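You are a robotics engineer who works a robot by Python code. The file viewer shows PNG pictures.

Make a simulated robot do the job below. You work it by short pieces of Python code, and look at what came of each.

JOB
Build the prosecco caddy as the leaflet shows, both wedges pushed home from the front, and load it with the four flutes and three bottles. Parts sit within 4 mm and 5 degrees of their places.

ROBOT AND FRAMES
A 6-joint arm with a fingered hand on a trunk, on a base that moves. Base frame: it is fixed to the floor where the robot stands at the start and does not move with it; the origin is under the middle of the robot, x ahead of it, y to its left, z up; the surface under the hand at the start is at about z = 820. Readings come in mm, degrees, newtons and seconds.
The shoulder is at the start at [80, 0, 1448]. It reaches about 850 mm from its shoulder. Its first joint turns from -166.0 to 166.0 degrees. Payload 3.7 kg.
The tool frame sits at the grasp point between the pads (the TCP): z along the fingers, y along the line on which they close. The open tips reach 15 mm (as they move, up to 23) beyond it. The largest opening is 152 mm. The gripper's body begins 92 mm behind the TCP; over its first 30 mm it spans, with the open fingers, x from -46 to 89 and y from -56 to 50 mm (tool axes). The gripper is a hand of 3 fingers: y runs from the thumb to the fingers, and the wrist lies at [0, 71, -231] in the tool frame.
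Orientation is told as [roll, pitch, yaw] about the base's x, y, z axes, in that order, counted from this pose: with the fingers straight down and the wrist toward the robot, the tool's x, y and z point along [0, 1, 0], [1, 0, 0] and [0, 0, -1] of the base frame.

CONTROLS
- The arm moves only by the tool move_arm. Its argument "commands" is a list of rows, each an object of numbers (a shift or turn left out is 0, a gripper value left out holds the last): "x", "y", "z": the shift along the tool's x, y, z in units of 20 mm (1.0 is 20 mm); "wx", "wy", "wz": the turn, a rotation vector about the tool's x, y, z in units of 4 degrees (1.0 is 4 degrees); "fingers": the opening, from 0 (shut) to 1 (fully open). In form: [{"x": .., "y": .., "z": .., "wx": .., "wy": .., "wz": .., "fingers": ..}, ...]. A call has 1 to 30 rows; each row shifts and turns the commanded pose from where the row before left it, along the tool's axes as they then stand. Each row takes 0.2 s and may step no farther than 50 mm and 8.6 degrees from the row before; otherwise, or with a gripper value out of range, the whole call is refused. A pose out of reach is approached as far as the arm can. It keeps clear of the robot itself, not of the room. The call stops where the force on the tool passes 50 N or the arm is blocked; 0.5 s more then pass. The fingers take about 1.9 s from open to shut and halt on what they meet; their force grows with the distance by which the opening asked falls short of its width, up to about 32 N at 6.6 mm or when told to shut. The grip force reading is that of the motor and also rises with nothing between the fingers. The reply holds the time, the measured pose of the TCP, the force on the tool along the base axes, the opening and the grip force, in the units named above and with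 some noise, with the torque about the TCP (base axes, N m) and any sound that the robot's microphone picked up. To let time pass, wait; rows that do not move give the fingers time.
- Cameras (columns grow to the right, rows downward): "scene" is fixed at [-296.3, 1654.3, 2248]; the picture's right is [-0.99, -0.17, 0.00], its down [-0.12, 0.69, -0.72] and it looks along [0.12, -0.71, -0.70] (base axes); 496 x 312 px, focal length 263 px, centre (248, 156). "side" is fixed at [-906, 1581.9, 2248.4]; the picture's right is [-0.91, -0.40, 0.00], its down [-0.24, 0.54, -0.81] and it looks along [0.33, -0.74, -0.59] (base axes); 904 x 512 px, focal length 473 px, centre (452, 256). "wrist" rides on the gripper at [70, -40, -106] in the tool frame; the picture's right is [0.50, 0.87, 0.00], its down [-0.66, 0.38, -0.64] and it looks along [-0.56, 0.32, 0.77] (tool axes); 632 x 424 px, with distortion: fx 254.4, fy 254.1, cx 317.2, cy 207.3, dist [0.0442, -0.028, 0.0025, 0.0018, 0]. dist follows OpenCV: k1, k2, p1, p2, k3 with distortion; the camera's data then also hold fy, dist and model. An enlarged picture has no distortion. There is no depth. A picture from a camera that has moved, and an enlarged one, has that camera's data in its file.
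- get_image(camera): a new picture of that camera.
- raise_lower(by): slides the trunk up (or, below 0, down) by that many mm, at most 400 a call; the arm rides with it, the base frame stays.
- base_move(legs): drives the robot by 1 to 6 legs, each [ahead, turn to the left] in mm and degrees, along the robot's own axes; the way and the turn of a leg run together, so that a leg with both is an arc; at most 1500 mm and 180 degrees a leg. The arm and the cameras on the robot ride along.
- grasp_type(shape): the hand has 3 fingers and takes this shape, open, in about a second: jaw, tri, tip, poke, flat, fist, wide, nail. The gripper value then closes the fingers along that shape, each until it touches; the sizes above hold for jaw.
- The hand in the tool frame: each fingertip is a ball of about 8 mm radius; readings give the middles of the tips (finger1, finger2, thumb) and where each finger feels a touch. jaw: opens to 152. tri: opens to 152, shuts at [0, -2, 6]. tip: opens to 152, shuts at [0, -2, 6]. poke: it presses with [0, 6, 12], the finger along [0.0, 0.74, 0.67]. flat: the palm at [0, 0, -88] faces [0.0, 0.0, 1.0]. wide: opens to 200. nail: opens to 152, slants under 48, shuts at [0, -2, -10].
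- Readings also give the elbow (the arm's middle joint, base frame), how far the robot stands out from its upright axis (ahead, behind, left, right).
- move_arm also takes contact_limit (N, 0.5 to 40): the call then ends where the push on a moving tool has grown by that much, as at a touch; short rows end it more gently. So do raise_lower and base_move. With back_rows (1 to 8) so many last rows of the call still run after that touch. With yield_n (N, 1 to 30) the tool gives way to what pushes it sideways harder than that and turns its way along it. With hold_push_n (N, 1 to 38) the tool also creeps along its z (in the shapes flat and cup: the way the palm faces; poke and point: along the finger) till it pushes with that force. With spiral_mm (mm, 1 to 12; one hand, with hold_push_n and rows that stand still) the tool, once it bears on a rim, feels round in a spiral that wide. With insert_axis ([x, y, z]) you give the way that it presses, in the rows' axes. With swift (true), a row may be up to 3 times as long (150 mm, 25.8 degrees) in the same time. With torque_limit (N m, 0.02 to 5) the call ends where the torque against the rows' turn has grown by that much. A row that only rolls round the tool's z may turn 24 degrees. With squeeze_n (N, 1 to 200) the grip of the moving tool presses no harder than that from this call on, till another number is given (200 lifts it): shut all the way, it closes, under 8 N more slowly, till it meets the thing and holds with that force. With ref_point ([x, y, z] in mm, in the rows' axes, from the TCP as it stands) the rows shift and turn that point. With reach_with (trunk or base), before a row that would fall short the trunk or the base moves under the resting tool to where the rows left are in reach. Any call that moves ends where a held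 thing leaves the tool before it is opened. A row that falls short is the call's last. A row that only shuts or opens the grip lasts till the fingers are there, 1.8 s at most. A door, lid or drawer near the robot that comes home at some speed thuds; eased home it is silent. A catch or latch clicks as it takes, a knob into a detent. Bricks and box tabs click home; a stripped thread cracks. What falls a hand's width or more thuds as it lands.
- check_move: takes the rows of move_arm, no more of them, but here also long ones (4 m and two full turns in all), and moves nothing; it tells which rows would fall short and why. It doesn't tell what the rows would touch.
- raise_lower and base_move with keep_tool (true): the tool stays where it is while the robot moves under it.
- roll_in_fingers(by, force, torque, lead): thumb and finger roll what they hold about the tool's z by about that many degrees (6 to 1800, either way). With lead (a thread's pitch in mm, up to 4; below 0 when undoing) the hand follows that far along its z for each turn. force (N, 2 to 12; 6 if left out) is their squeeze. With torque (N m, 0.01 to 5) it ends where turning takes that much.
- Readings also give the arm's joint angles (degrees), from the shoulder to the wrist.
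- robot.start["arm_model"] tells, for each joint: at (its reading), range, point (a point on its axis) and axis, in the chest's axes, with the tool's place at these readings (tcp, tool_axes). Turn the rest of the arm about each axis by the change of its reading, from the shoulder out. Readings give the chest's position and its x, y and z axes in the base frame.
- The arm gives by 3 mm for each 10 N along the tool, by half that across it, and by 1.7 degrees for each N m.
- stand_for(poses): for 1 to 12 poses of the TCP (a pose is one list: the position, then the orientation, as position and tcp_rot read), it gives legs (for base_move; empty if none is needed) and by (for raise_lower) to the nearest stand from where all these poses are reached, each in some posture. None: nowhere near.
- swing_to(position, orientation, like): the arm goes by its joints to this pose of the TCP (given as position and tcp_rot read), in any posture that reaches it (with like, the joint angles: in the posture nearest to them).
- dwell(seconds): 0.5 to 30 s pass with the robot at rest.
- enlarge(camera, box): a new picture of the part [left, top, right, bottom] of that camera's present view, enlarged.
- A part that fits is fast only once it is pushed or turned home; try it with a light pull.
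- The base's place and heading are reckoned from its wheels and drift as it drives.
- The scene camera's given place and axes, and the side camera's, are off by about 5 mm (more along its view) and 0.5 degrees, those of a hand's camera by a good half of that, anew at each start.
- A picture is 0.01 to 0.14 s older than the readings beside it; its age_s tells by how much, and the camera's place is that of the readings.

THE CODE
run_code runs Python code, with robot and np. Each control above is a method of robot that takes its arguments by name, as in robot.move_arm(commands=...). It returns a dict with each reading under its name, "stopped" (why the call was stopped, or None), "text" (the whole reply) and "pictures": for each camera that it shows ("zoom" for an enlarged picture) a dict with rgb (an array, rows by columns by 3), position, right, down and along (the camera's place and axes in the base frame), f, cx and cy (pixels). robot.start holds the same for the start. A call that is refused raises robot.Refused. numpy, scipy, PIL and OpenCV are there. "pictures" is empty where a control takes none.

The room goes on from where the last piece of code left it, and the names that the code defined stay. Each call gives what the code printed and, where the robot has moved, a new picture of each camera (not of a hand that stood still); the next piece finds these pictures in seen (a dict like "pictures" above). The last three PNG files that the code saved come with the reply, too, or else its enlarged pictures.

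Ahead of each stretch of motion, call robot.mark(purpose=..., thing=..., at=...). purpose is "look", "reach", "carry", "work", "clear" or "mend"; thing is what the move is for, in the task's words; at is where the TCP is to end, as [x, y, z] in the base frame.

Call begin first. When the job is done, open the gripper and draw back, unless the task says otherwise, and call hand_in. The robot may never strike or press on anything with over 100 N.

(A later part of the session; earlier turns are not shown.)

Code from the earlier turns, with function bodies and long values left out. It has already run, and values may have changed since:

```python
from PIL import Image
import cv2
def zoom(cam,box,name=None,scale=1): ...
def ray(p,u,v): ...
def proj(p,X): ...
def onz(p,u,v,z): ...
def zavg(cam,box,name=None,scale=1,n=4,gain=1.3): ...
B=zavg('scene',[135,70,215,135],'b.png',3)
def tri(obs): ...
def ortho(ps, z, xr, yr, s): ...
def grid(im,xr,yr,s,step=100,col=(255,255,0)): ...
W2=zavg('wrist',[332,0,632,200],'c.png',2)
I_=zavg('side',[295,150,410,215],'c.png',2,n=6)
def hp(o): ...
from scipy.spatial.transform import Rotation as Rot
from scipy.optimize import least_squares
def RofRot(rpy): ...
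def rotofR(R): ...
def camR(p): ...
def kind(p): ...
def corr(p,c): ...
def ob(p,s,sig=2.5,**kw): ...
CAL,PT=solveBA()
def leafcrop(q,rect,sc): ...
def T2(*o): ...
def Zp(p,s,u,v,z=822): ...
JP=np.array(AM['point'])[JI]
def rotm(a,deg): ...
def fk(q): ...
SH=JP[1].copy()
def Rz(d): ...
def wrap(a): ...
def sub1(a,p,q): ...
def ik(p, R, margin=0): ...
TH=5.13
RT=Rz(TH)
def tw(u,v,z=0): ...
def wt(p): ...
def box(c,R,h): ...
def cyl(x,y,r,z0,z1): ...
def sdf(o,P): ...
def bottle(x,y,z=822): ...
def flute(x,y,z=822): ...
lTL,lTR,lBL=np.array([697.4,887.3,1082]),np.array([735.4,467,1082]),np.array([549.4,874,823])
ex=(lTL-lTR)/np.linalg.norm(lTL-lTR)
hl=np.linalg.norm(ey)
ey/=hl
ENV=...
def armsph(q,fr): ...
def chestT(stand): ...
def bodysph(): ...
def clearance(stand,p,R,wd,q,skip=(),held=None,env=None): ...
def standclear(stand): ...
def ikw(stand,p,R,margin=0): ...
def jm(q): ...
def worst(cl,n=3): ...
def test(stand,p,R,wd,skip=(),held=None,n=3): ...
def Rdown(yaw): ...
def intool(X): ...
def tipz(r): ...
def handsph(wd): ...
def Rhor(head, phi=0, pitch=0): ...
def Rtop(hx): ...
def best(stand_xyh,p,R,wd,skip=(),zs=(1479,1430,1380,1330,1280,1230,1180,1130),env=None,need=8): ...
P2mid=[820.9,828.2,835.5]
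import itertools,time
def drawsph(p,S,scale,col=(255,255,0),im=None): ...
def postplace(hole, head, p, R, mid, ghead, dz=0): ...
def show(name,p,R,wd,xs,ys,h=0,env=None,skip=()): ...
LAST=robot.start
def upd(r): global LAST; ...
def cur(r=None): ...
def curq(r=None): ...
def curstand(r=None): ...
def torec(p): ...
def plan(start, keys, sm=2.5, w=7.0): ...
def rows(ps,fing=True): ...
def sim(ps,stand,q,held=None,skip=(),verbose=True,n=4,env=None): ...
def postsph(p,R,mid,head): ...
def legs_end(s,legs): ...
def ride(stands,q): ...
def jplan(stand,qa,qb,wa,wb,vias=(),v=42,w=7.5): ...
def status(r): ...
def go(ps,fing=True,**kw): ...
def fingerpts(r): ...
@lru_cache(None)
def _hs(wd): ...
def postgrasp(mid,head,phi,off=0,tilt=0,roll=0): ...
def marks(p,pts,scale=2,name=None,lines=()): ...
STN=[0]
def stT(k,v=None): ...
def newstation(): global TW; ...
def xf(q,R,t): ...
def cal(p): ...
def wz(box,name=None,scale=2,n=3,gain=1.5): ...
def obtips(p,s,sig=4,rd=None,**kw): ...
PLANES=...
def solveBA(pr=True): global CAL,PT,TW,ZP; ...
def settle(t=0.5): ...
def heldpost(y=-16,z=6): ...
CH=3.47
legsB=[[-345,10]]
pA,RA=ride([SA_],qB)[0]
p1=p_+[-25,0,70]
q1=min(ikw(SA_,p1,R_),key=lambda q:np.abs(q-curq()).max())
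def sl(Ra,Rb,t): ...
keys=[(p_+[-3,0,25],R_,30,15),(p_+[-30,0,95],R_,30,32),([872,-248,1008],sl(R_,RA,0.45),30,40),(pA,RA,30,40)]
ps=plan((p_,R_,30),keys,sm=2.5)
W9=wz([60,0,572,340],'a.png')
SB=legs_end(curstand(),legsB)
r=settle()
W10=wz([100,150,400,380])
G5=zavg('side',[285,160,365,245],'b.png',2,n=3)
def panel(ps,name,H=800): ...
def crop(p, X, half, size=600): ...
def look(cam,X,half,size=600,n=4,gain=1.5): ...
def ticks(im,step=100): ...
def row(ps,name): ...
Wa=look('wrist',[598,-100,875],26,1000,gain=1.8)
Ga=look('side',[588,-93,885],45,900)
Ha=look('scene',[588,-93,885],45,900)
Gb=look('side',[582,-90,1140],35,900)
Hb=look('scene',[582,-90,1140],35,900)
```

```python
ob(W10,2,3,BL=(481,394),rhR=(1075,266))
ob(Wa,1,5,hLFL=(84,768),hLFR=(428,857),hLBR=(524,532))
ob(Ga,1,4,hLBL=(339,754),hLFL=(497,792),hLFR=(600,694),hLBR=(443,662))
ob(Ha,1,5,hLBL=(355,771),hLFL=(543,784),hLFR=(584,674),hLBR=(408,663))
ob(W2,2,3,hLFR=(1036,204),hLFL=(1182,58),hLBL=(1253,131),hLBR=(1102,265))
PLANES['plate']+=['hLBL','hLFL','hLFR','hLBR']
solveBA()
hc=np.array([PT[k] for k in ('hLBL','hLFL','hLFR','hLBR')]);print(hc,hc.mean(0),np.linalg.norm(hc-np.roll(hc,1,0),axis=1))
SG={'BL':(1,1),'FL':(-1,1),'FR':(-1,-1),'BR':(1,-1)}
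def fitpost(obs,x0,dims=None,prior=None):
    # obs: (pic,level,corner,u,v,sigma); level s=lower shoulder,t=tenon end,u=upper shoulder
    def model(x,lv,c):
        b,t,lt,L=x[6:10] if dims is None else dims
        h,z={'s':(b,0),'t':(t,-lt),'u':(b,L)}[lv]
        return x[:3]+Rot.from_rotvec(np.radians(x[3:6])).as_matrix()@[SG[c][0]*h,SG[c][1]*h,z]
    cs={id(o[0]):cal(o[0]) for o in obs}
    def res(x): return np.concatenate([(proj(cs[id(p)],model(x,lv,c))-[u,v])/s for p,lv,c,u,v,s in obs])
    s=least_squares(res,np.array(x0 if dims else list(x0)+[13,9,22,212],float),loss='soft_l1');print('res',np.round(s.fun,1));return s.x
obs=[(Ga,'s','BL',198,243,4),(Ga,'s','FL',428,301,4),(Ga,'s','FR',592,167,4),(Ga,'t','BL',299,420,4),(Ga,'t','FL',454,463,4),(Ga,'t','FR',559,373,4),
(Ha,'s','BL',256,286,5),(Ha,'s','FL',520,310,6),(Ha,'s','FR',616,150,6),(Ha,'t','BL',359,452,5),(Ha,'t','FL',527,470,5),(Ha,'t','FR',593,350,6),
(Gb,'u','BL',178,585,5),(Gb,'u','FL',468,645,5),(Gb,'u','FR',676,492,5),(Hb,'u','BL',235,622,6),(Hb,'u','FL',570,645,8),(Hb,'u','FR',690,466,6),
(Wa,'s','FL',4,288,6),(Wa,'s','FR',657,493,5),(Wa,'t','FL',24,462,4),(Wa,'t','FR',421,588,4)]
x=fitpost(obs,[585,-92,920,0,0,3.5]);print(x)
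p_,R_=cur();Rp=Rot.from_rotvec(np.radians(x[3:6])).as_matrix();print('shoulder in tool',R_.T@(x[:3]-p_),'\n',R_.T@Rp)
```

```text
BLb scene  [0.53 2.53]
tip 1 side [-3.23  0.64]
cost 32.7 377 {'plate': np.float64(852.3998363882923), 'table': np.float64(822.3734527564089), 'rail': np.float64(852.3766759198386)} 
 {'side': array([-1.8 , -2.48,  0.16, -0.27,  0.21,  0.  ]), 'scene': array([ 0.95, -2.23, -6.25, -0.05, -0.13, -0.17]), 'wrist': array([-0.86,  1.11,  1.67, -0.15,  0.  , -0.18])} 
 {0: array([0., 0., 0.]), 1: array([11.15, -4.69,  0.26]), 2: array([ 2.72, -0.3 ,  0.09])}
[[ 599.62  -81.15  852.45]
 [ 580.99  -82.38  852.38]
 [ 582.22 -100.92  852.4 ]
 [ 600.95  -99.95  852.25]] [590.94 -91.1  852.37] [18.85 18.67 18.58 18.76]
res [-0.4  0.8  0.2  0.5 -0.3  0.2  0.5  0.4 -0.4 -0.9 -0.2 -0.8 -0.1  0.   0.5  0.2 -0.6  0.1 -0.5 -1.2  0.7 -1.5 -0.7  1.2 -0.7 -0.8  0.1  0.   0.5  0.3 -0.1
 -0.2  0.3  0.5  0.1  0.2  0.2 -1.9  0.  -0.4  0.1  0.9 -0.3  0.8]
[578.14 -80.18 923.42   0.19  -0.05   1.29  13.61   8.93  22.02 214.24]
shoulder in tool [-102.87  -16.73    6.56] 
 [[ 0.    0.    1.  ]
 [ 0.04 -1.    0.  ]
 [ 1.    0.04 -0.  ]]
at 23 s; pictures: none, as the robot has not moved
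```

```python
PD=(13.55,8.93,22.0,214.2)
hL=hc.mean(0);ZPL=852.4
def toolfor(objp,objR,tp_,tR):
    # tool pose that takes an object now at objp,objR to tp_,tR
    p,R=cur();M=tR@objR.T;return np.asarray(tp_,float)+M@(p-objp),M@R
pt,Rt=toolfor(x[:3],Rp,[hL[0],hL[1],ZPL+22+4],Rz(CH))
p_,R_=cur();ps=plan((p_,R_,30),[(pt+[0,0,14],Rt,30,16),(pt,Rt,30,8)],sm=2)
o=sim(ps,curstand(),curq())
robot.mark(purpose='carry',thing='first post',at=torec(pt))
r=go(ps,fing=False);r=settle()
Wa=look('wrist',[585,-91,866],26,900,gain=1.8);Ga=look('side',[590,-91,866],30,900);row([Wa,Ga],'a.png')
```

```text
rows 7 max step 6 jm 29 min|q5| 83 q0 [ 33.   1.  78.  91. -83. -10.] q1 [ 34.  10.  57.  91. -86. -24.]
   [('plate/fing', 65, 7), ('column/arm', 69, 0), ('plate/hand', 81, 7), ('table/fing', 95, 7)]
stop: None | p [ 585.9 -107.4  981.6] rot [ 89.7  -0.1 -84.2] w 34.4 g 32.1 F [0.4, -0.3, -1.5] T [-0.03, 0.0, -0.02] q [ 34.  10.  57.  91. -86. -23.] stand [  41.7   11.6   -6.  1448.8]
  err [-0.5  0.7  0.3] [ 0.1  0.2 -0.2]
stop: None | p [ 586.  -107.5  981.6] rot [ 89.7  -0.1 -84.2] w 34.4 g 32.1 F [0.0, -0.2, -1.3] T [0.0, -0.01, -0.02] q [ 34.  10.  57.  91. -86. -23.] stand [  41.7   11.6   -6.  1448.8]
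at 26 s; pictures: scene, wrist, side, a.png
```

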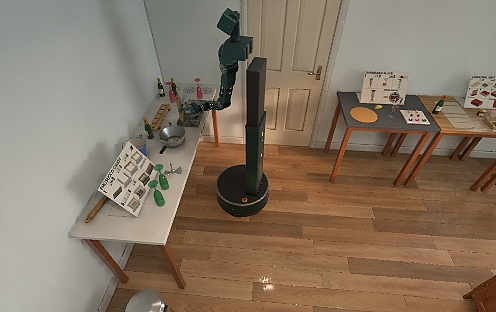

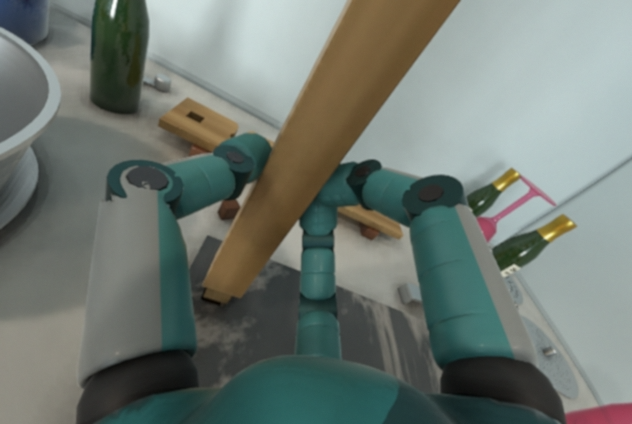

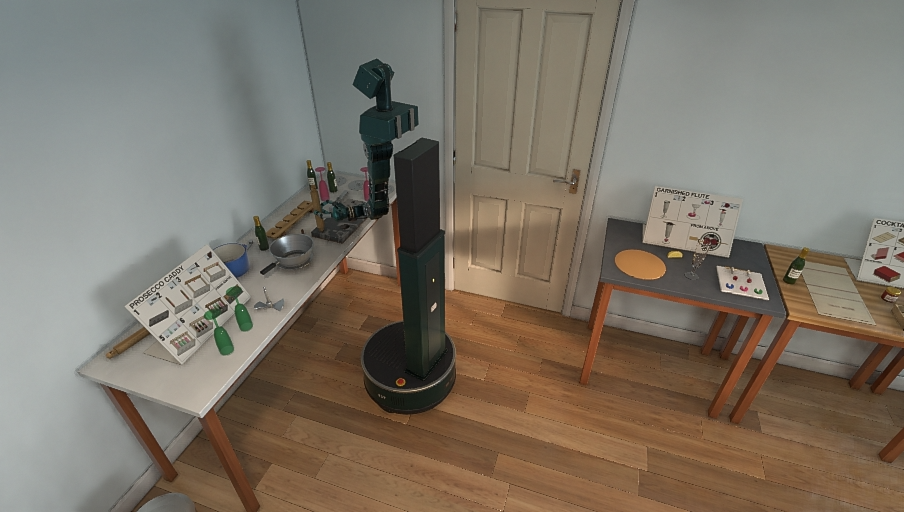

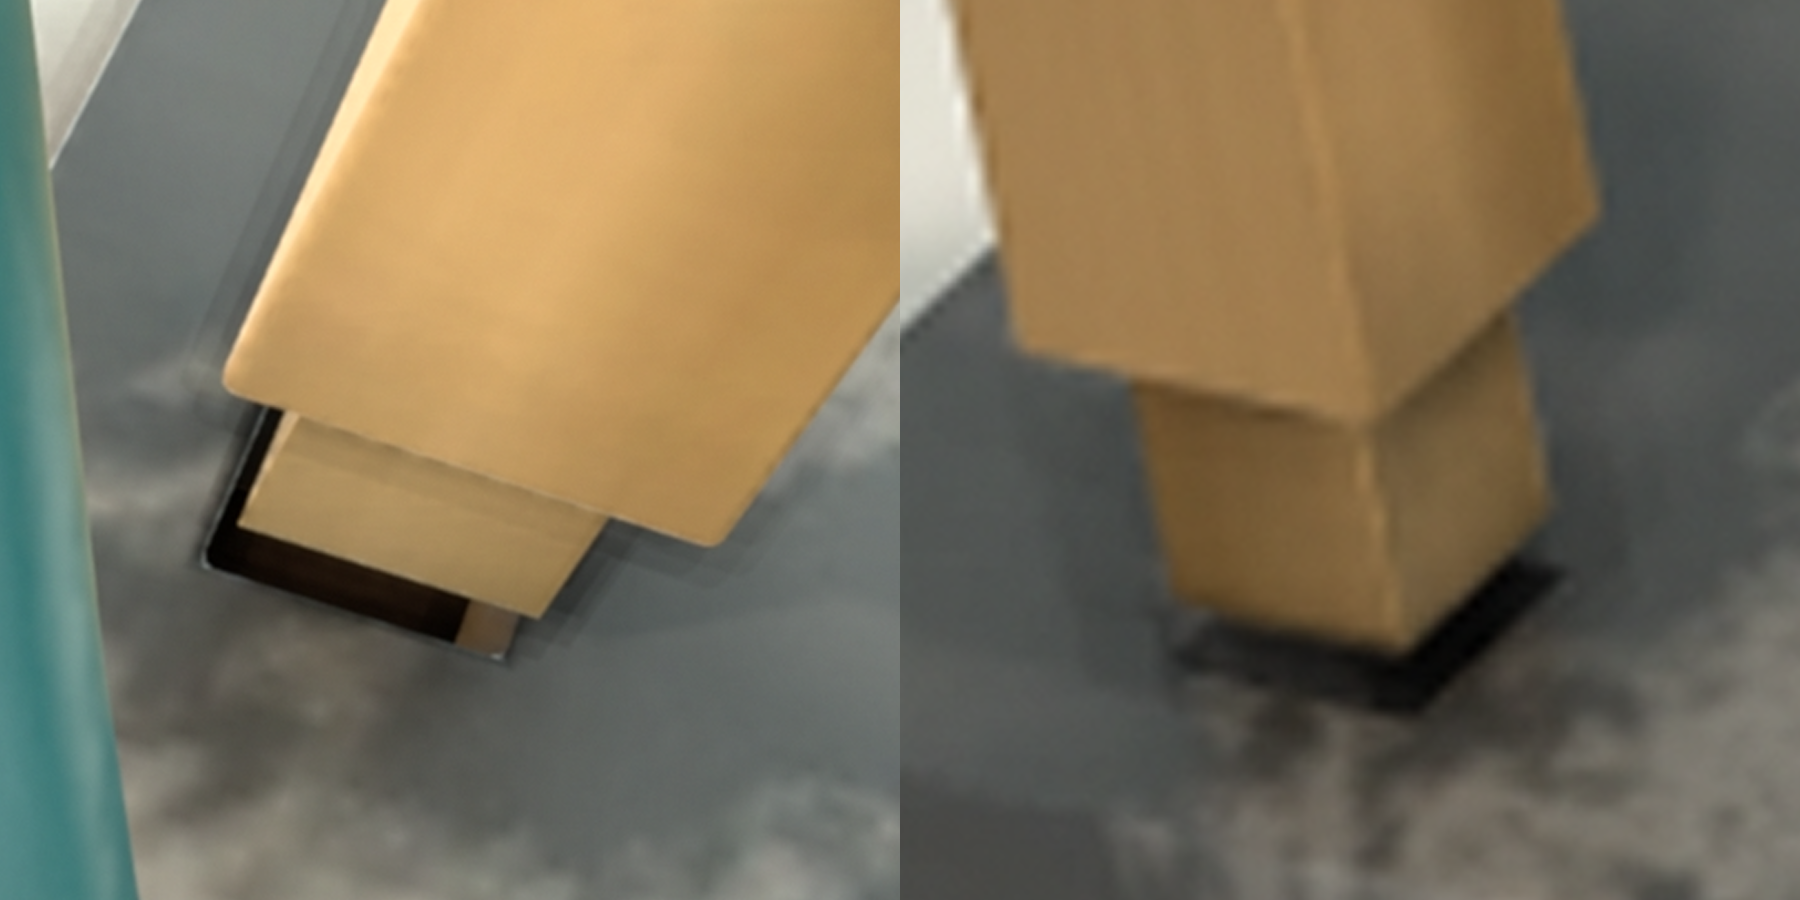

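```python
def reloff(hole,head,data,hh=9.36,th=8.93):
    # data: list of (pic,{corner:(hole uv or None, tenon uv)}); per-picture image shift from the hole corners
    def cor(c,h,a=0): return Rz(head+a)@[SG[c][0]*h,SG[c][1]*h,0]
    def res(x):
        r=[]
        for p,d in data:
            c=cal(p);sh=np.mean([np.array(a)-proj(c,hole+cor(k,hh)) for k,(a,b) in d.items() if a],0);s=p['f']/((hole-c['position'])@c['along'])
            for k,(a,b) in d.items():
                if b: r+=list((proj(c,hole+x[:3]+cor(k,th,x[3]))+sh-b)/s/(0.15 if kind(p)=='wrist' else 0.3))
        return np.array(r)
    s=least_squares(res,[0,0,4,0]);print(np.round(s.fun,1));return s.x
print(reloff(hL,CH,[(Wa,{'FL':((201,565),(238,524)),'FR':((505,661),(541,619))}),(Ga,{'BL':((268,660),(276,597)),'FL':((522,716),(502,654)),'FR':((670,573),(656,510))})]))
```

```text
[ 1.2  0.3 -1.4 -0.1 -0.4  0.2  0.7 -1.1 -0.7  0.4]
[ 0.29 -0.65  4.47 -0.11]
at 26 s; pictures: none, as the robot has not moved
```

```python
p_,R_=cur();d=np.array([-0.3,0.65,0])
ps=[(p_,R_,0),(p_+d+[0,0,-1],R_,0)]+[(p_+d+[0,0,-z],R_,0) for z in (3,5,8,12,16,20,24,27,29)]
robot.mark(purpose='work',thing='first post into the base',at=torec(ps[-1][0]))
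r=go(ps,fing=False,contact_limit=8);print(r['text'])
```

```text
stop: None | p [ 585.1 -108.3  956. ] rot [ 90.2  -0.3 -84.2] w 34.4 g 32.5 F [0.5, -0.2, 3.9] T [0.01, -0.03, -0.05] q [ 34.  14.  43.  92. -87. -33.] stand [  40.8   11.7   -6.  1448.9]
  err [-0.6 -1.5  3.4] [-0.1 -0.5  0. ]
time_s: 27.9
position: [582.2, -108.8, 956.0]
tcp_rot: [90.2, -0.3, -84.3]
wrist_force: [0.5, -0.2, 3.9]
ft_torque: [0.01, -0.03, -0.05]
width: 34.4
grip_force: 32.5
shape: jaw
fingertips: [[5.6, 2.7, -0.6], [-5.0, 3.2, 1.6], [-0.5, -35.1, 5.4]]
touch: [-, [-4.0, -0.6, 5.7], [0.5, -31.0, 6.1]]
joint angles: [34.2, 14.1, 0.0, 43.2, 92.1, -86.6, -33.1]
elbow: [208.0, -71.2, 1123.8]
joints allow a turn about the tool's z of: [20.0, -130.0]
trunk travel left (down, up): [-809.0, 31.0]
robot x, y, heading: [40.8, 14.3, -6.0]
stands out: [569.0, 268.0, 304.0, 304.0]
chest position: [38.1, 12.0, 1448.9]
chest axes: [[0.9944, -0.1061, 0.0005], [0.1061, 0.9944, 0.0001], [-0.0005, 0.0, 1.0]]
at 28 s; pictures: scene, wrist, side
```

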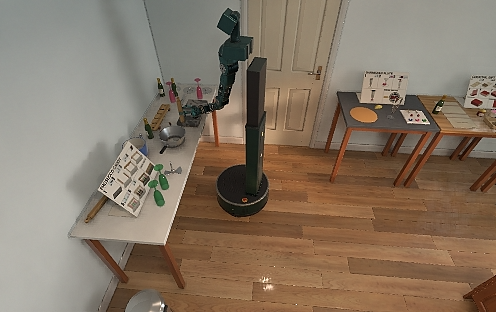

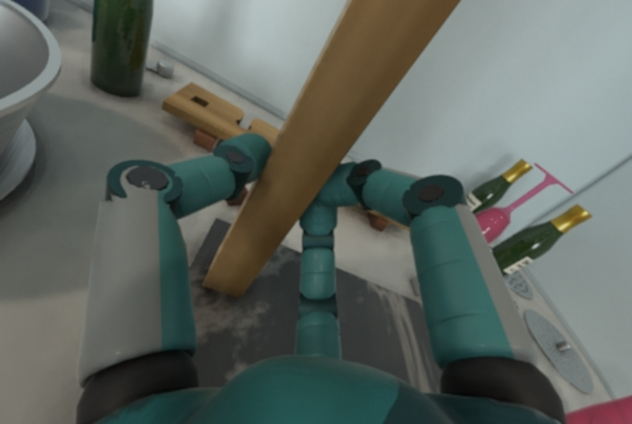

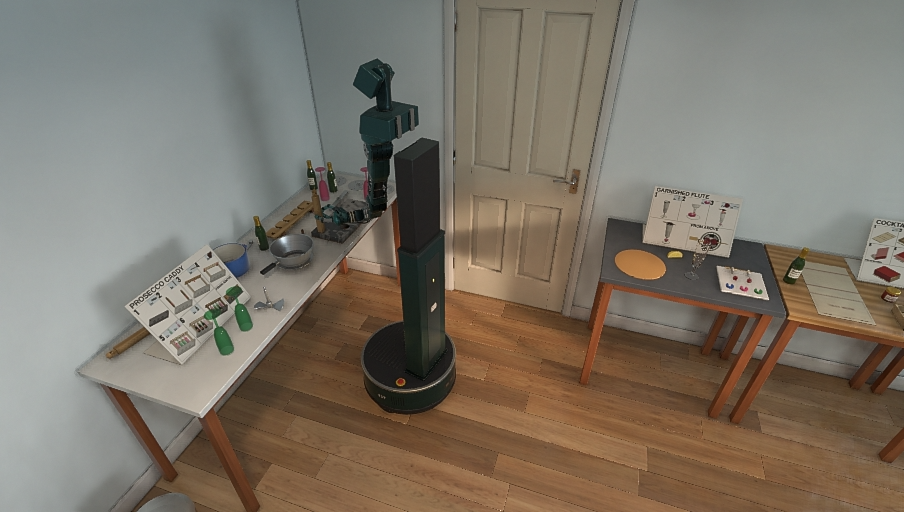

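```python
p_,R_=cur()
ps=[(p_,R_,0)]+[(p_+[0,0,-z],R_,0) for z in (1,2,3,3,3)]
r=go(ps,fing=False,contact_limit=14)
Wa=look('wrist',[585,-91,858],26,600,gain=1.8);Ga=look('side',[590,-91,860],30,600);Ha=look('scene',[590,-91,860],30,600);row([Wa,Ga,Ha],'a.png')
c=cal(Ga);print([np.round(proj(c,hL+Rz(CH)@[SG[k][0]*13.55,SG[k][1]*13.55,0])) for k in ('BL','FL','FR')])
```

```text
stop: None | p [ 585.2 -108.6  955.7] rot [ 90.6  -0.2 -84.1] w 34.4 g 32.3 F [1.8, -0.2, 11.1] T [0.08, -0.05, -0.03] q [ 34.  15.  41.  92. -87. -34.] stand [  40.2   12.3   -6.  1447.6]
  err [ 0.1 -0.3  2.7] [ 0.1 -0.4  0.1]
[array([113., 405.]), array([347., 457.]), array([496., 318.])]
at 29 s; pictures: scene, wrist, side, a.png
```

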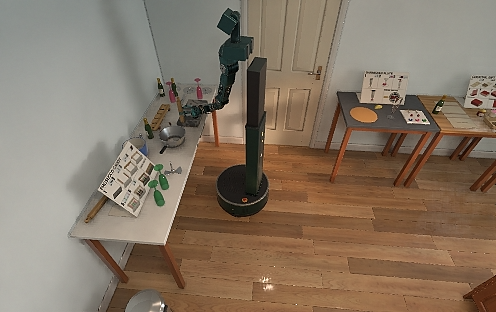

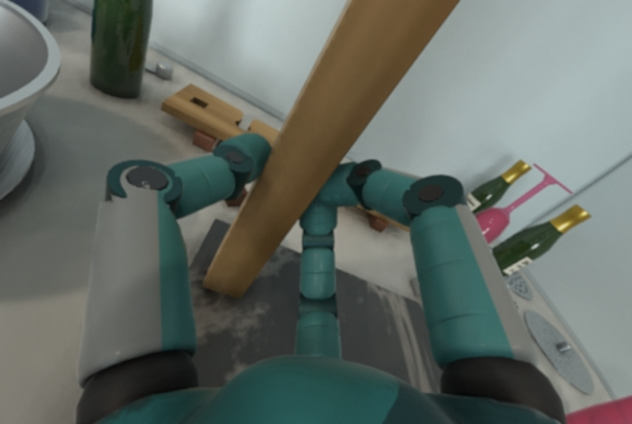

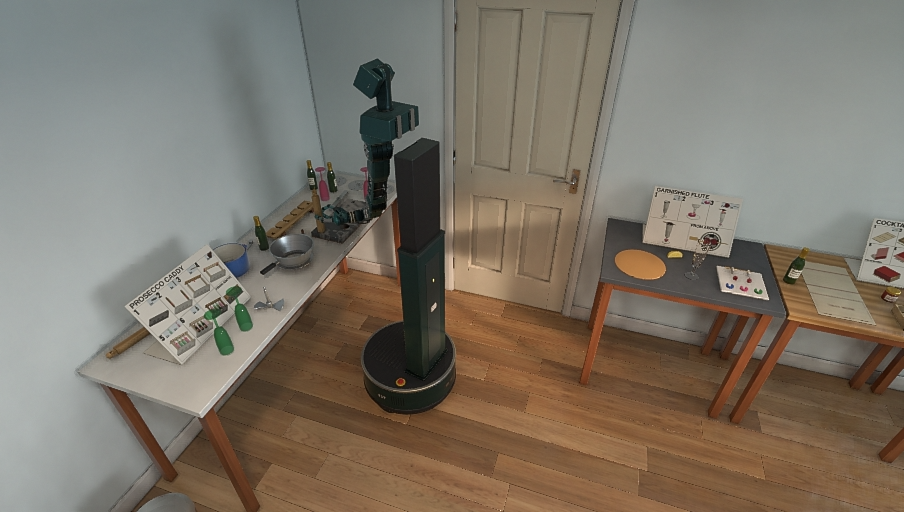

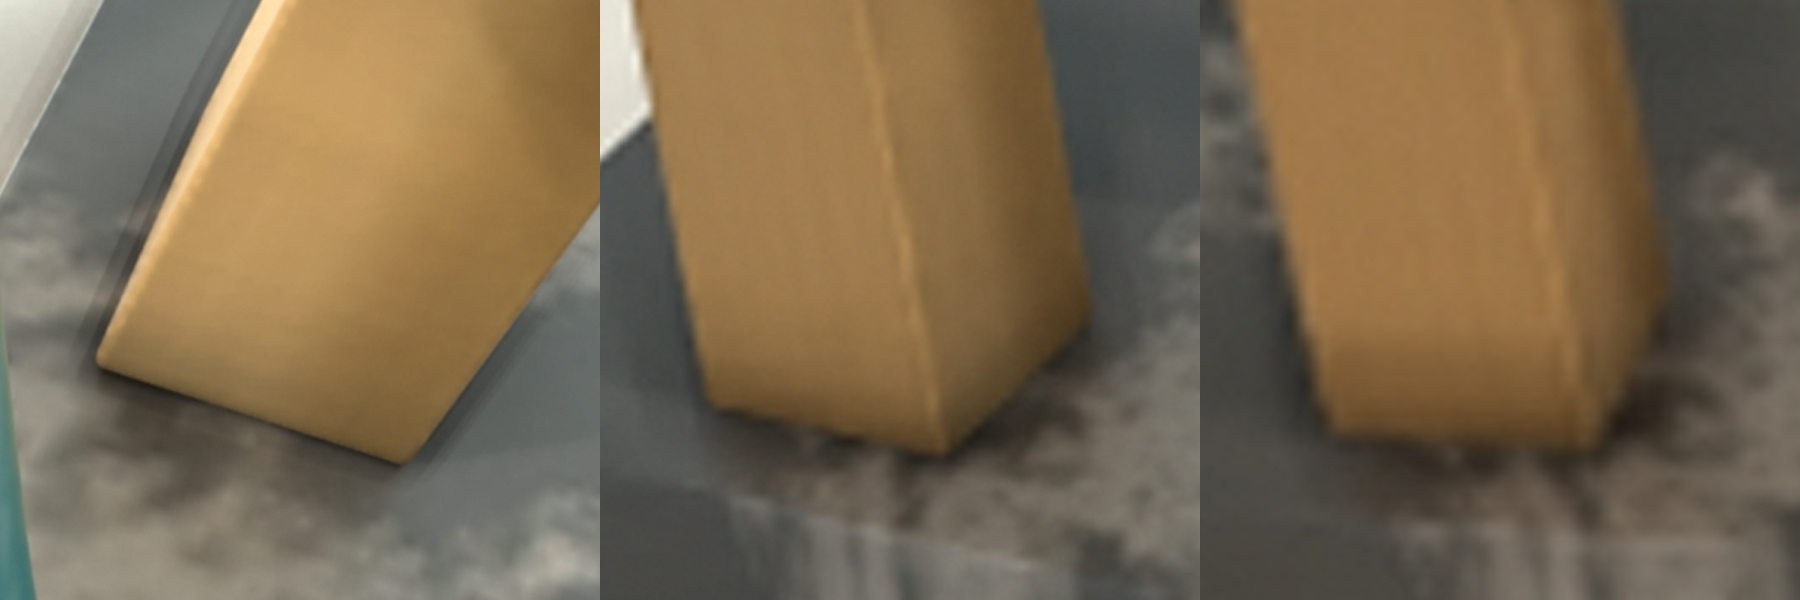

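```python
from scipy.optimize import minimize
ENV['postL']=[box([hL[0],hL[1],ZPL+107],Rz(CH),[13.6,13.6,107]),box([hL[0],hL[1],ZPL+231],Rz(CH),[9,9,18])]
def armsph(q,fr):
    el=fr[1][0]@JP[2]+fr[1][1];w=fr[2][0]@JP[4]+fr[2][1];f0=fr[2][0]@JP[3]+fr[2][1]
    S=[(*SH,80)]+[(*(SH+(el-SH)*t),60) for t in (.2,.4,.6,.8,1)]+[(*(f0+(w-f0)*t),49) for t in (-.25,-.1,.05,.2,.35,.5,.65,.8)]+[(*w,50)]
    return np.array(S)
EL={k:ENV[k] for k in ('wall','leaflet','green1','green2','pot')}
def ev2(y,phi,pr=False):
    u,v,z,off,tilt,roll=y;c=tw(u,v)-Rz(TH)@[80,0,0];st_=(c[0],c[1],TH,z)
    p,R=postgrasp(P2mid,84.7,phi,off,tilt,roll);b=-200
    for q in ikw(st_,p,R,0):
        if abs(q[0])>100: continue
        cl=clearance(st_,p,R,60,q,env=EL);m=min(min(cl.values()),jm(q)*3,abs(q[4])-5,(q[2]-14)*4)
        if m>b: b=m;bq=q;bc=cl
    if pr and b>-200: print(phi,round(b,1),np.round(y),np.round(bq),worst(bc,4))
    return b
from scipy.optimize import differential_evolution
t0=time.time()
for phi in (0,60,120,180,300):
    s=differential_evolution(lambda y:-ev2(y,phi),[(-20,105),(1150,1420),(1350,1470),(-30,30),(-8,8),(-14,14)],popsize=10,maxiter=25,seed=1,polish=False);ev2(s.x,phi,True)
print(time.time()-t0)
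```

```text
0 22.9 [ 103. 1349. 1467.    1.    5.  -11.] [-27.  42.  20.  21. -84.  29.] [(('wall', 'arm'), 24), (('leaflet', 'arm'), 25), (('leaflet', 'fing'), 26), (('leaflet', 'hand'), 34)]
60 7.7 [ 101. 1327. 1375.   16.    4.   -1.] [ -36.   54.   16.   -7. -105.  -13.] [(('leaflet', 'arm'), 8), (('leaflet', 'hand'), 13), (('wall', 'arm'), 18), (('wall', 'fing'), 33)]
120 14.0 [ 104. 1366. 1461.  -16.    5.    9.] [-31.  41.  21. -30. -77. -70.] [(('leaflet', 'arm'), 14), (('leaflet', 'fing'), 37), (('wall', 'fing'), 37), (('wall', 'arm'), 38)]
180 5.3 [ 102. 1299. 1437.    2.   -7.   13.] [ -41.   47.   16.  -31.  -54. -116.] [(('leaflet', 'arm'), 5), (('wall', 'fing'), 23), (('wall', 'hand'), 30), (('leaflet', 'fing'), 55)]
300 18.9 [  97. 1330. 1461.   -8.   -6.    2.] [-26.  42.  19.  39. -67.  80.] [(('leaflet', 'arm'), 19), (('wall', 'arm'), 27), (('wall', 'fing'), 34), (('wall', 'hand'), 34)]
14.291664838790894
at 29 s; pictures: none, as the robot has not moved
```

```python
ENV['leaflet']=[box((lTL+lTR)/2-ey*hl/2,np.stack([ex,ey,np.cross(ex,ey)],1),[212,hl/2+1,3]),box(tw(380,1445,880),RT,[22,150,58])]
EL={k:ENV[k] for k in ('wall','leaflet','green1','green2','pot')}
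def stand_uv(u,v,z,h=TH):
    c=tw(u,v)-Rz(h)@[80,0,0];return (c[0],c[1],h,z)
def pose2(y):
    # y: u,v,z of the TCP, yaw, roll (about the post), tilt
    return tw(y[0],y[1],y[2]),Rz(y[3])@Rtop(84.7)@rotm(np.array([1.,0,0]),y[4])@rotm(np.array([0,1.,0]),y[5])
HP=heldpost(-13)
def score(st_,y,held=HP,pr=False):
    p,R=pose2(y);b=-200
    for q in ikw(st_,p,R,0):
        if abs(q[0])>100 or q[4]>0: continue
        cl=clearance(st_,p,R,50,q,held=held,env=EL);m=min(min(cl.values()),jm(q)*5+5,(q[2]-13.5)*1.5)
        if m>b: b=m;bq=q;bc=cl
    if pr and b>-200: print(round(b,1),np.round(y),np.round(bq),worst(bc,3))
    return b
def ev3(y,pr=False):
    st_=stand_uv(105,y[0],y[1]);p,R=postgrasp([820.9,828.2,838],84.7,0,y[2],y[3],y[4]);w=wt(p)
    return score(st_,[w[0],w[1],w[2],0,y[4],y[3]],pr=pr)
s=differential_evolution(lambda y:-ev3(y),[(1200,1420),(1380,1470),(-15,15),(-6,6),(-16,0)],popsize=10,maxiter=30,seed=1,polish=False);print(s.x);ev3(s.x,True)
g2=s.x;S2=stand_uv(105,g2[0],g2[1]);p,R=postgrasp([820.9,828.2,838],84.7,0,g2[2],g2[3],g2[4]);y=np.array([*wt(p),0,g2[4],g2[3]]);y0=y.copy()
for h in list(range(865,1180,25)):
    yp=y.copy();yp[2]=h
    def f(d):
        yy=yp+np.array([d[0],d[1],0,d[2],d[3],d[4]]);return -min(score(S2,yy),35)+0.002*(d[0]**2+d[1]**2*.3)+0.01*(d[2]**2+d[3]**2+d[4]**2)
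    d=minimize(f,[0,0,0,-4,0],method='Nelder-Mead',options=dict(maxfev=300,initial_simplex=np.vstack([[0,0,0,-4,0],[0,0,0,-4,0]+np.diag([8,15,-5,-5,4])]))).x
    y=yp+np.array([d[0],d[1],0,d[2],d[3],d[4]]);score(S2,y,pr=True)
```

```text
[1394.18 1469.8    12.53   -1.5   -11.79]
19.5 [ 499. 1597.  845.    0.  -12.   -1.] [-26.  39.  27.  15. -90.  34.] [(('leaflet', 'fing'), 19), (('leaflet', 'arm'), 19), (('wall', 'arm'), 22)]
26.4 [ 505. 1611.  865.    1.  -15.   -6.] [-30.  39.  31.  12. -93.  40.] [(('wall', 'arm'), 26), (('leaflet', 'arm'), 26), (('leaflet', 'fing'), 34)]
34.1 [ 513. 1631.  890.    0.  -20.   -8.] [-34.  39.  36.   9. -95.  48.] [(('leaflet', 'arm'), 34), (('wall', 'arm'), 34), (('wall', 'fing'), 40)]
35.0 [ 513. 1631.  915.    0.  -20.   -8.] [ -34.   36.   48.   10. -103.   49.] [(('wall', 'arm'), 35), (('leaflet', 'arm'), 37), (('wall', 'fing'), 40)]
35.0 [ 513. 1632.  940.    0.  -20.   -9.] [ -34.   35.   55.   10. -110.   51.] [(('wall', 'arm'), 35), (('wall', 'fing'), 40), (('leaflet', 'arm'), 44)]
35.0 [ 516. 1656.  965.   -2.  -22.  -11.] [ -38.   40.   52.    9. -110.   58.] [(('wall', 'fing'), 35), (('wall', 'held'), 36), (('wall', 'arm'), 38)]
35.0 [ 515. 1678.  990.   -2.  -23.  -16.] [ -41.   46.   43.    7. -110.   63.] [(('wall', 'fing'), 35), (('wall', 'held'), 35), (('wall', 'arm'), 38)]
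35.0 [ 516. 1705. 1015.   -1.  -24.  -15.] [ -43.   51.   39.    7. -110.   65.] [(('wall', 'held'), 35), (('wall', 'fing'), 35), (('wall', 'arm'), 40)]
35.0 [ 508. 1730. 1040.   -2.  -27.  -17.] [ -47.   54.   37.    6. -110.   70.] [(('wall', 'held'), 38), (('wall', 'fing'), 44), (('wall', 'arm'), 57)]
35.0 [ 508. 1749. 1065.   -1.  -32.  -18.] [ -50.   56.   37.    2. -110.   73.] [(('wall', 'held'), 35), (('wall', 'fing'), 47), (('column', 'arm'), 69)]
35.0 [ 505. 1770. 1090.   -1.  -36.  -18.] [ -53.   58.   37.   -1. -110.   75.] [(('wall', 'held'), 35), (('wall', 'fing'), 52), (('column', 'arm'), 69)]
35.0 [ 505. 1790. 1115.   -1.  -38.  -16.] [ -55.   61.   37.   -3. -110.   76.] [(('wall', 'held'), 35), (('wall', 'fing'), 53), (('column', 'arm'), 69)]
35.0 [ 506. 1809. 1140.   -1.  -41.  -14.] [ -57.   63.   37.   -4. -110.   76.] [(('wall', 'held'), 35), (('wall', 'fing'), 52), (('column', 'arm'), 69)]
35.0 [ 506. 1823. 1165.   -0.  -45.  -14.] [ -59.   65.   37.   -8. -110.   77.] [(('wall', 'held'), 35), (('wall', 'fing'), 54), (('column', 'arm'), 69)]
at 29 s; pictures: none, as the robot has not moved
```

```python
c9=cal(W9);d1=ray(c9,1262/2,523/2);d1b=ray(c9,1075/2,640/2)
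for cam,(u,v,s) in ((I_,(441,100,2)),(B,(551,50,3)),(G5,(895,30,2))):
    c=cal(cam);d2=ray(c,u/s,v/s)
    for d in (d1,d1b):
        t=np.linalg.solve(np.stack([d[:2],-d2[:2]],1),(c['position']-c9['position'])[:2]);print(wt(c9['position']+t[0]*d))
a1=look('scene',[770,830,860],130,900,gain=1.8);a2=look('side',[373,956,30],90,900);row([a1,a2],'a.png')
```

```text
[ 594.62  -34.29 1070.81]
[593.45 -32.61 921.38]
[ 616.16  -90.98 1068.48]
[612.37 -82.52 906.56]
[ 596.05  -38.05 1070.66]
[594.87 -36.35 920.27]
at 29 s; pictures: a.png
```

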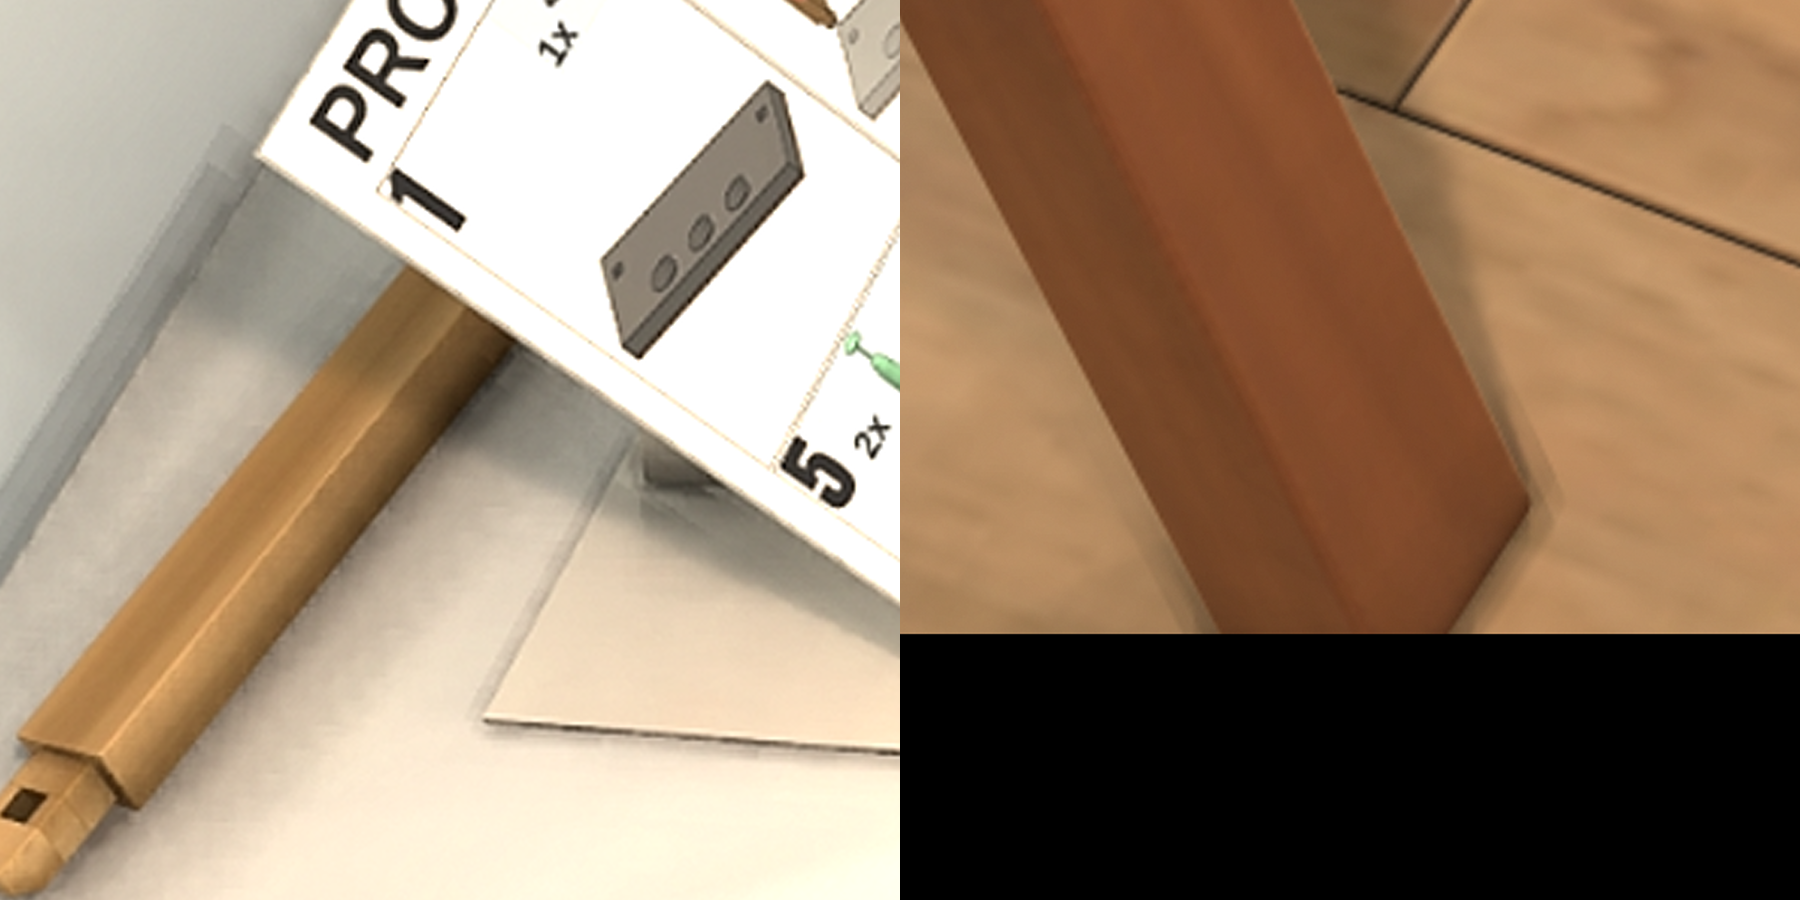

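```python
print('strut foot',wt(Zp(a1,1,665,485,825)),'foot corner',wt(Zp(a1,1,485,718,825)),'leg corner',wt(Zp(a2,1,629,503,0)))
p_,R_=cur()
robot.mark(purpose='work',thing='first post, light pull',at=torec(p_+[0,0,2]))
rw=rows([(p_+[0,0,z],R_,0) for z in (0,2,4,5.5,7,7,7)],False)
r=upd(robot.move_arm(commands=rw));status(r);print(r.get('mean force'))
```

```text
strut foot [ 396.01 1575.69  825.  ] foot corner [ 411.74 1657.23  825.  ] leg corner [  31.41 1740.41    0.  ]
stop: None | p [ 585.2 -106.9  955.3] rot [ 89.7  -0.3 -84.1] w 34.4 g 31.9 F [-0.3, -0.6, -1.7] T [-0.07, 0.02, -0.04] q [ 34.  13.  45.  92. -86. -32.] stand [  41.9   11.9   -6.  1448.1]
[0.18, -1.15, -0.99]
at 30 s; pictures: scene, wrist, side
```

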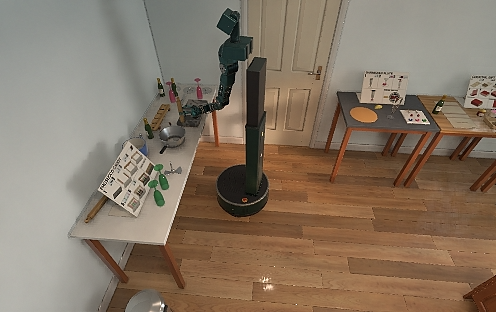

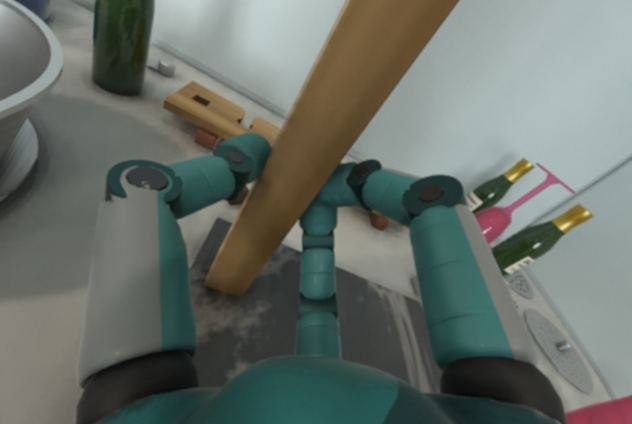

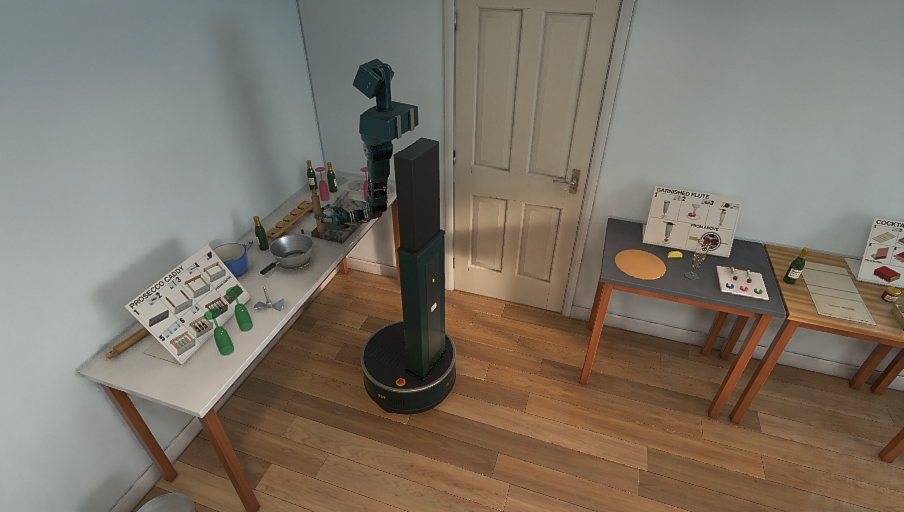

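```python
p_,R_=cur()
rw=rows([(p_+[0,0,z],R_,0) for z in (0,1.2,2.5,2.5,2.5,2.5)],False)
r=upd(robot.move_arm(commands=rw));status(r);print(r.get('mean force'))
```

```text
stop: None | p [ 586.6 -107.6  959.2] rot [ 89.8  -0.2 -84.1] w 34.4 g 31.8 F [-0.4, -0.3, -1.0] T [-0.04, 0.0, 0.0] q [ 34.  13.  47.  92. -86. -31.] stand [  41.7   12.    -6.  1448.2]
[-0.21, -0.57, -1.36]
at 32 s; pictures: scene, wrist, side
```

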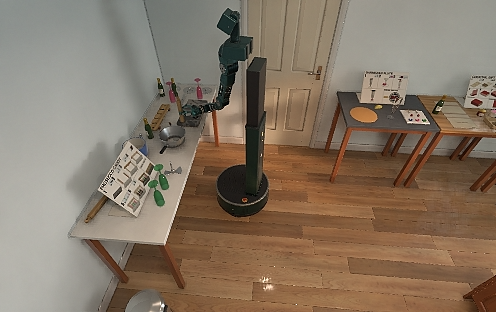

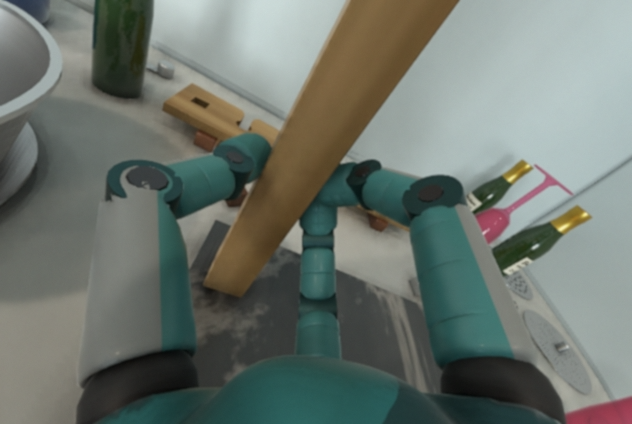

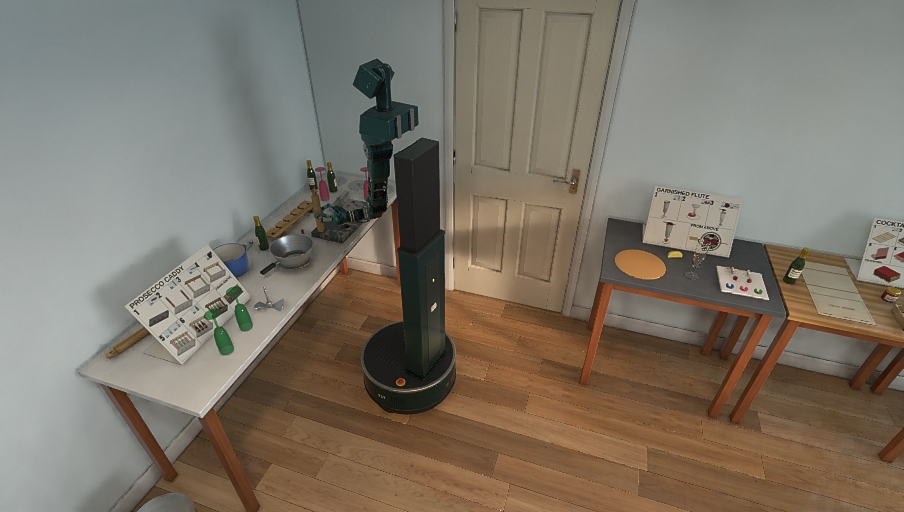

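```python
p_,R_=cur()
robot.mark(purpose='work',thing='first post, press home',at=torec(p_+[0,0,-4]))
rw=rows([(p_+[0,0,-z],R_,0) for z in (0,3,6,9,12,14,16,16,16)],False)
r=upd(robot.move_arm(commands=rw,contact_limit=26));status(r);print(r['text'][:200])
if not r['stopped']:
    rw=rows([(p_+[0,0,-z],R_,0) for z in (16,12,8,5,3,1.5,1.5,1.5,1.5)],False)
    r=upd(robot.move_arm(commands=rw));status(r);print(r.get('mean force'))
```

```text
stop: None | p [ 585.5 -109.2  952.9] rot [ 91.3   0.  -84.1] w 34.5 g 32.8 F [0.1, 2.5, 19.6] T [0.3, -0.09, -0.01] q [ 34.  16.  38.  93. -87. -37.] stand [  38.2   12.8   -6.  1448.1]
time_s: 33.6
position: [582.6, -109.7, 952.9]
tcp_rot: [91.3, 0.0, -84.2]
wrist_force: [0.1, 2.5, 19.6]
mean force: [0.91, 2.1, 20.22]
ft_torque: [0.3, -0.09, -0.01]
width: 34.5
grip_force: 32.8
shape
stop: None | p [ 585.5 -107.3  958.1] rot [ 89.7  -0.2 -84.1] w 34.4 g 31.8 F [-0.7, -0.2, -0.9] T [0.02, -0.02, 0.02] q [ 34.  13.  46.  92. -86. -31.] stand [  41.7   12.5   -6.  1448. ]
[0.08, 0.14, -1.29]
at 35 s; pictures: scene, wrist, side
```

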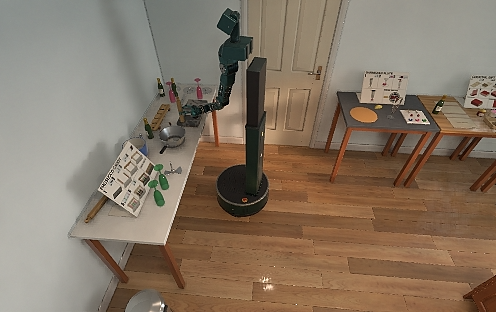

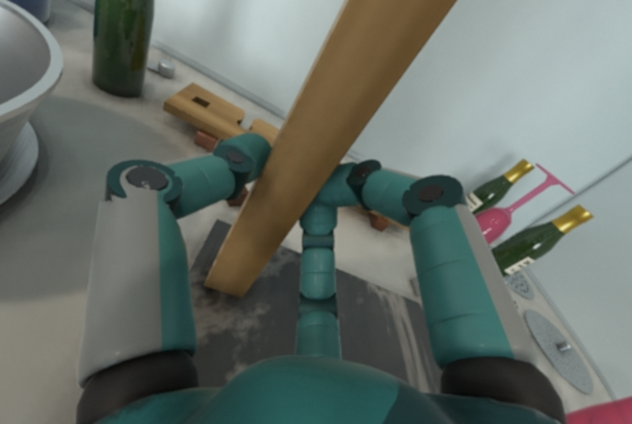

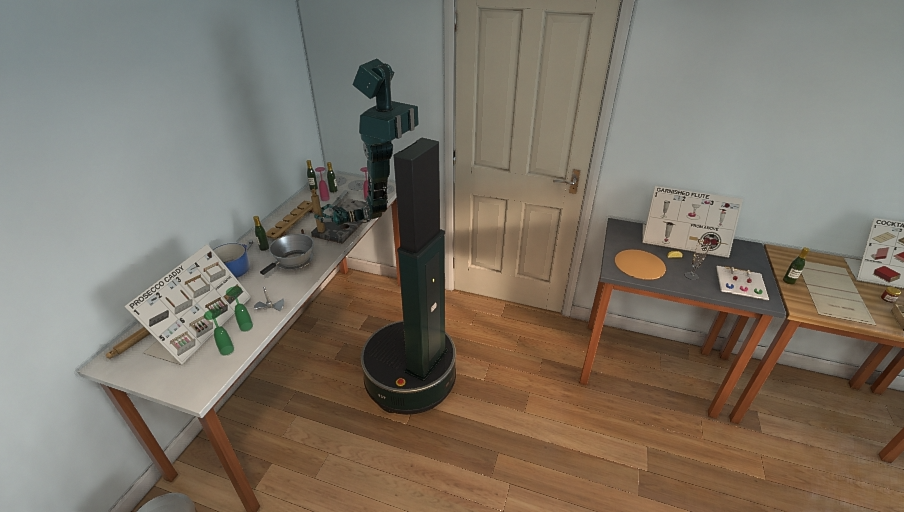

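```python
a_,b_=tw(400,1560,825),tw(335,1560,1010)
def strut(v):
    a_,b_=tw(400,v,825),tw(325,v,1000);e=(b_-a_)/np.linalg.norm(b_-a_);y_=RT[:,1]
    return box((a_+b_)/2,np.stack([e,y_,np.cross(e,y_)],1),[np.linalg.norm(b_-a_)/2,20,10])
ENV['leaflet']=[ENV['leaflet'][0],strut(1560),strut(1330),box(tw(400,1445,860),RT,[8,135,38])]
ENV['legs'][0]=cyl(*tw(51,1760)[:2],29,0,800)
S2=stand_uv(105,1394,1468);print(np.round(S2),standclear(S2))
Y=[[330,1760,1225,0,-62,-10],[480,1745,1135,0,-46,-12],[508,1690,1010,0,-27,-10],[512,1632,915,0,-19,-7],[504,1606,870,0,-14,-4]]
P2g=[820.9,828.2,839]
pg2,Rg2=postgrasp(P2g,84.7,0,5,-1,-11.5);print(wt(pg2))
K=[pose2(y) for y in Y]
qT=[q for q in ikw(S2,*K[0]) if abs(q[0])<100 and q[4]<0];print(qT);qT=qT[0]
ps=plan((*K[0],60),[(p,R,60,v) for (p,R),v in zip(K[1:],(35,35,30,20))]+[(pg2,Rg2,60,10)],sm=2)
o=sim(ps,S2,qT,n=8)
o=sim(ps[::-1],S2,o['q'],held=HP,n=8,skip=(('table','held'),))
# retreat from post 1 and go to the travel posture
p_,R_=cur();S1=curstand();p0=p_+[0,0,-3.5]
p1=p0+R_@[8,0,-75];q1=min(ikw(S1,p1,R_),key=lambda q:np.abs(q-curq()).max())
keys=[(p0+R_@[0,0,-40],R_,80,25),(p1,R_,80,35)]+jplan(S1,q1,qT,80,60,vias=[(q1+qT)/2+[15,-8,25,0,0,0]])
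psR=plan((p0,R_,80),keys,sm=2.5);o=sim(psR,S1,curq(),n=6);print(np.round([p for p,_,_ in psR][::3]))
```

```text
[ 374.  596.    5. 1468.] 39.00000000000006
[ 497.43 1589.62  846.33]
[]
Traceback (most recent call last):
  File "code55", line 13, in <module>
    qT=[q for q in ikw(S2,*K[0]) if abs(q[0])<100 and q[4]<0];print(qT);qT=qT[0]
                                                                           ~~^^^
IndexError: list index out of range
at 35 s; pictures: none, as the robot has not moved
```

```python
Y=[[460,1760,1160,0,-58,-12],[505,1700,1020,0,-29,-12],[512,1632,915,0,-19,-7],[504,1606,870,0,-14,-4]]
K=[pose2(y) for y in Y]
qT=[q for q in ikw(S2,*K[0]) if abs(q[0])<100 and q[4]<0];print(qT);qT=qT[0]
ps=plan((*K[0],60),[(p,R,60,v) for (p,R),v in zip(K[1:],(35,30,20))]+[(pg2,Rg2,60,10)],sm=2)
o=sim(ps,S2,qT,n=8)
o=sim(ps[::-1],S2,o['q'],held=HP,n=8,skip=(('table','held'),))
p_,R_=cur();S1=curstand();p0=p_+[0,0,-3.5]
p1=p0+R_@[8,0,-75];q1=min(ikw(S1,p1,R_),key=lambda q:np.abs(q-curq()).max())
keys=[(p0+R_@[0,0,-40],R_,80,25),(p1,R_,80,35)]+jplan(S1,q1,qT,80,60,vias=[(q1+qT)/2+[-10,-10,20,0,0,0]])
psR=plan((p0,R_,80),keys,sm=2.5);o=sim(psR,S1,curq(),n=6);print(np.round([p for p,_,_ in psR][::3]))
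tgt=np.array(S2[:2])-250*RT[:2,0]
def f(x):
    e=legs_end(S1,[[x[0],x[1]],[x[2],0],[170,TH-S1[2]-x[1]]])[-1];return [e[0]-tgt[0],e[1]-tgt[1],(x[0]-0)*1]
s=least_squares(f,[0,90,400]);print(s.x,s.fun)
legsC=[[0,round(s.x[1],1)],[round(s.x[2]),0],[170,round(TH-S1[2]-s.x[1],1)]];print(legsC)
SC_=legs_end(S1,legsC+[[250,0]]);o2=sim([(p,R,60) for p,R in ride(SC_,qT)],SC_,qT);print(min(standclear(s) for s in SC_[:-7]))
```

```text
[]
Traceback (most recent call last):
  File "code56", line 4, in <module>
    qT=[q for q in ikw(S2,*K[0]) if abs(q[0])<100 and q[4]<0];print(qT);qT=qT[0]
                                                                           ~~^^^
IndexError: list index out of range
at 35 s; pictures: none, as the robot has not moved
```

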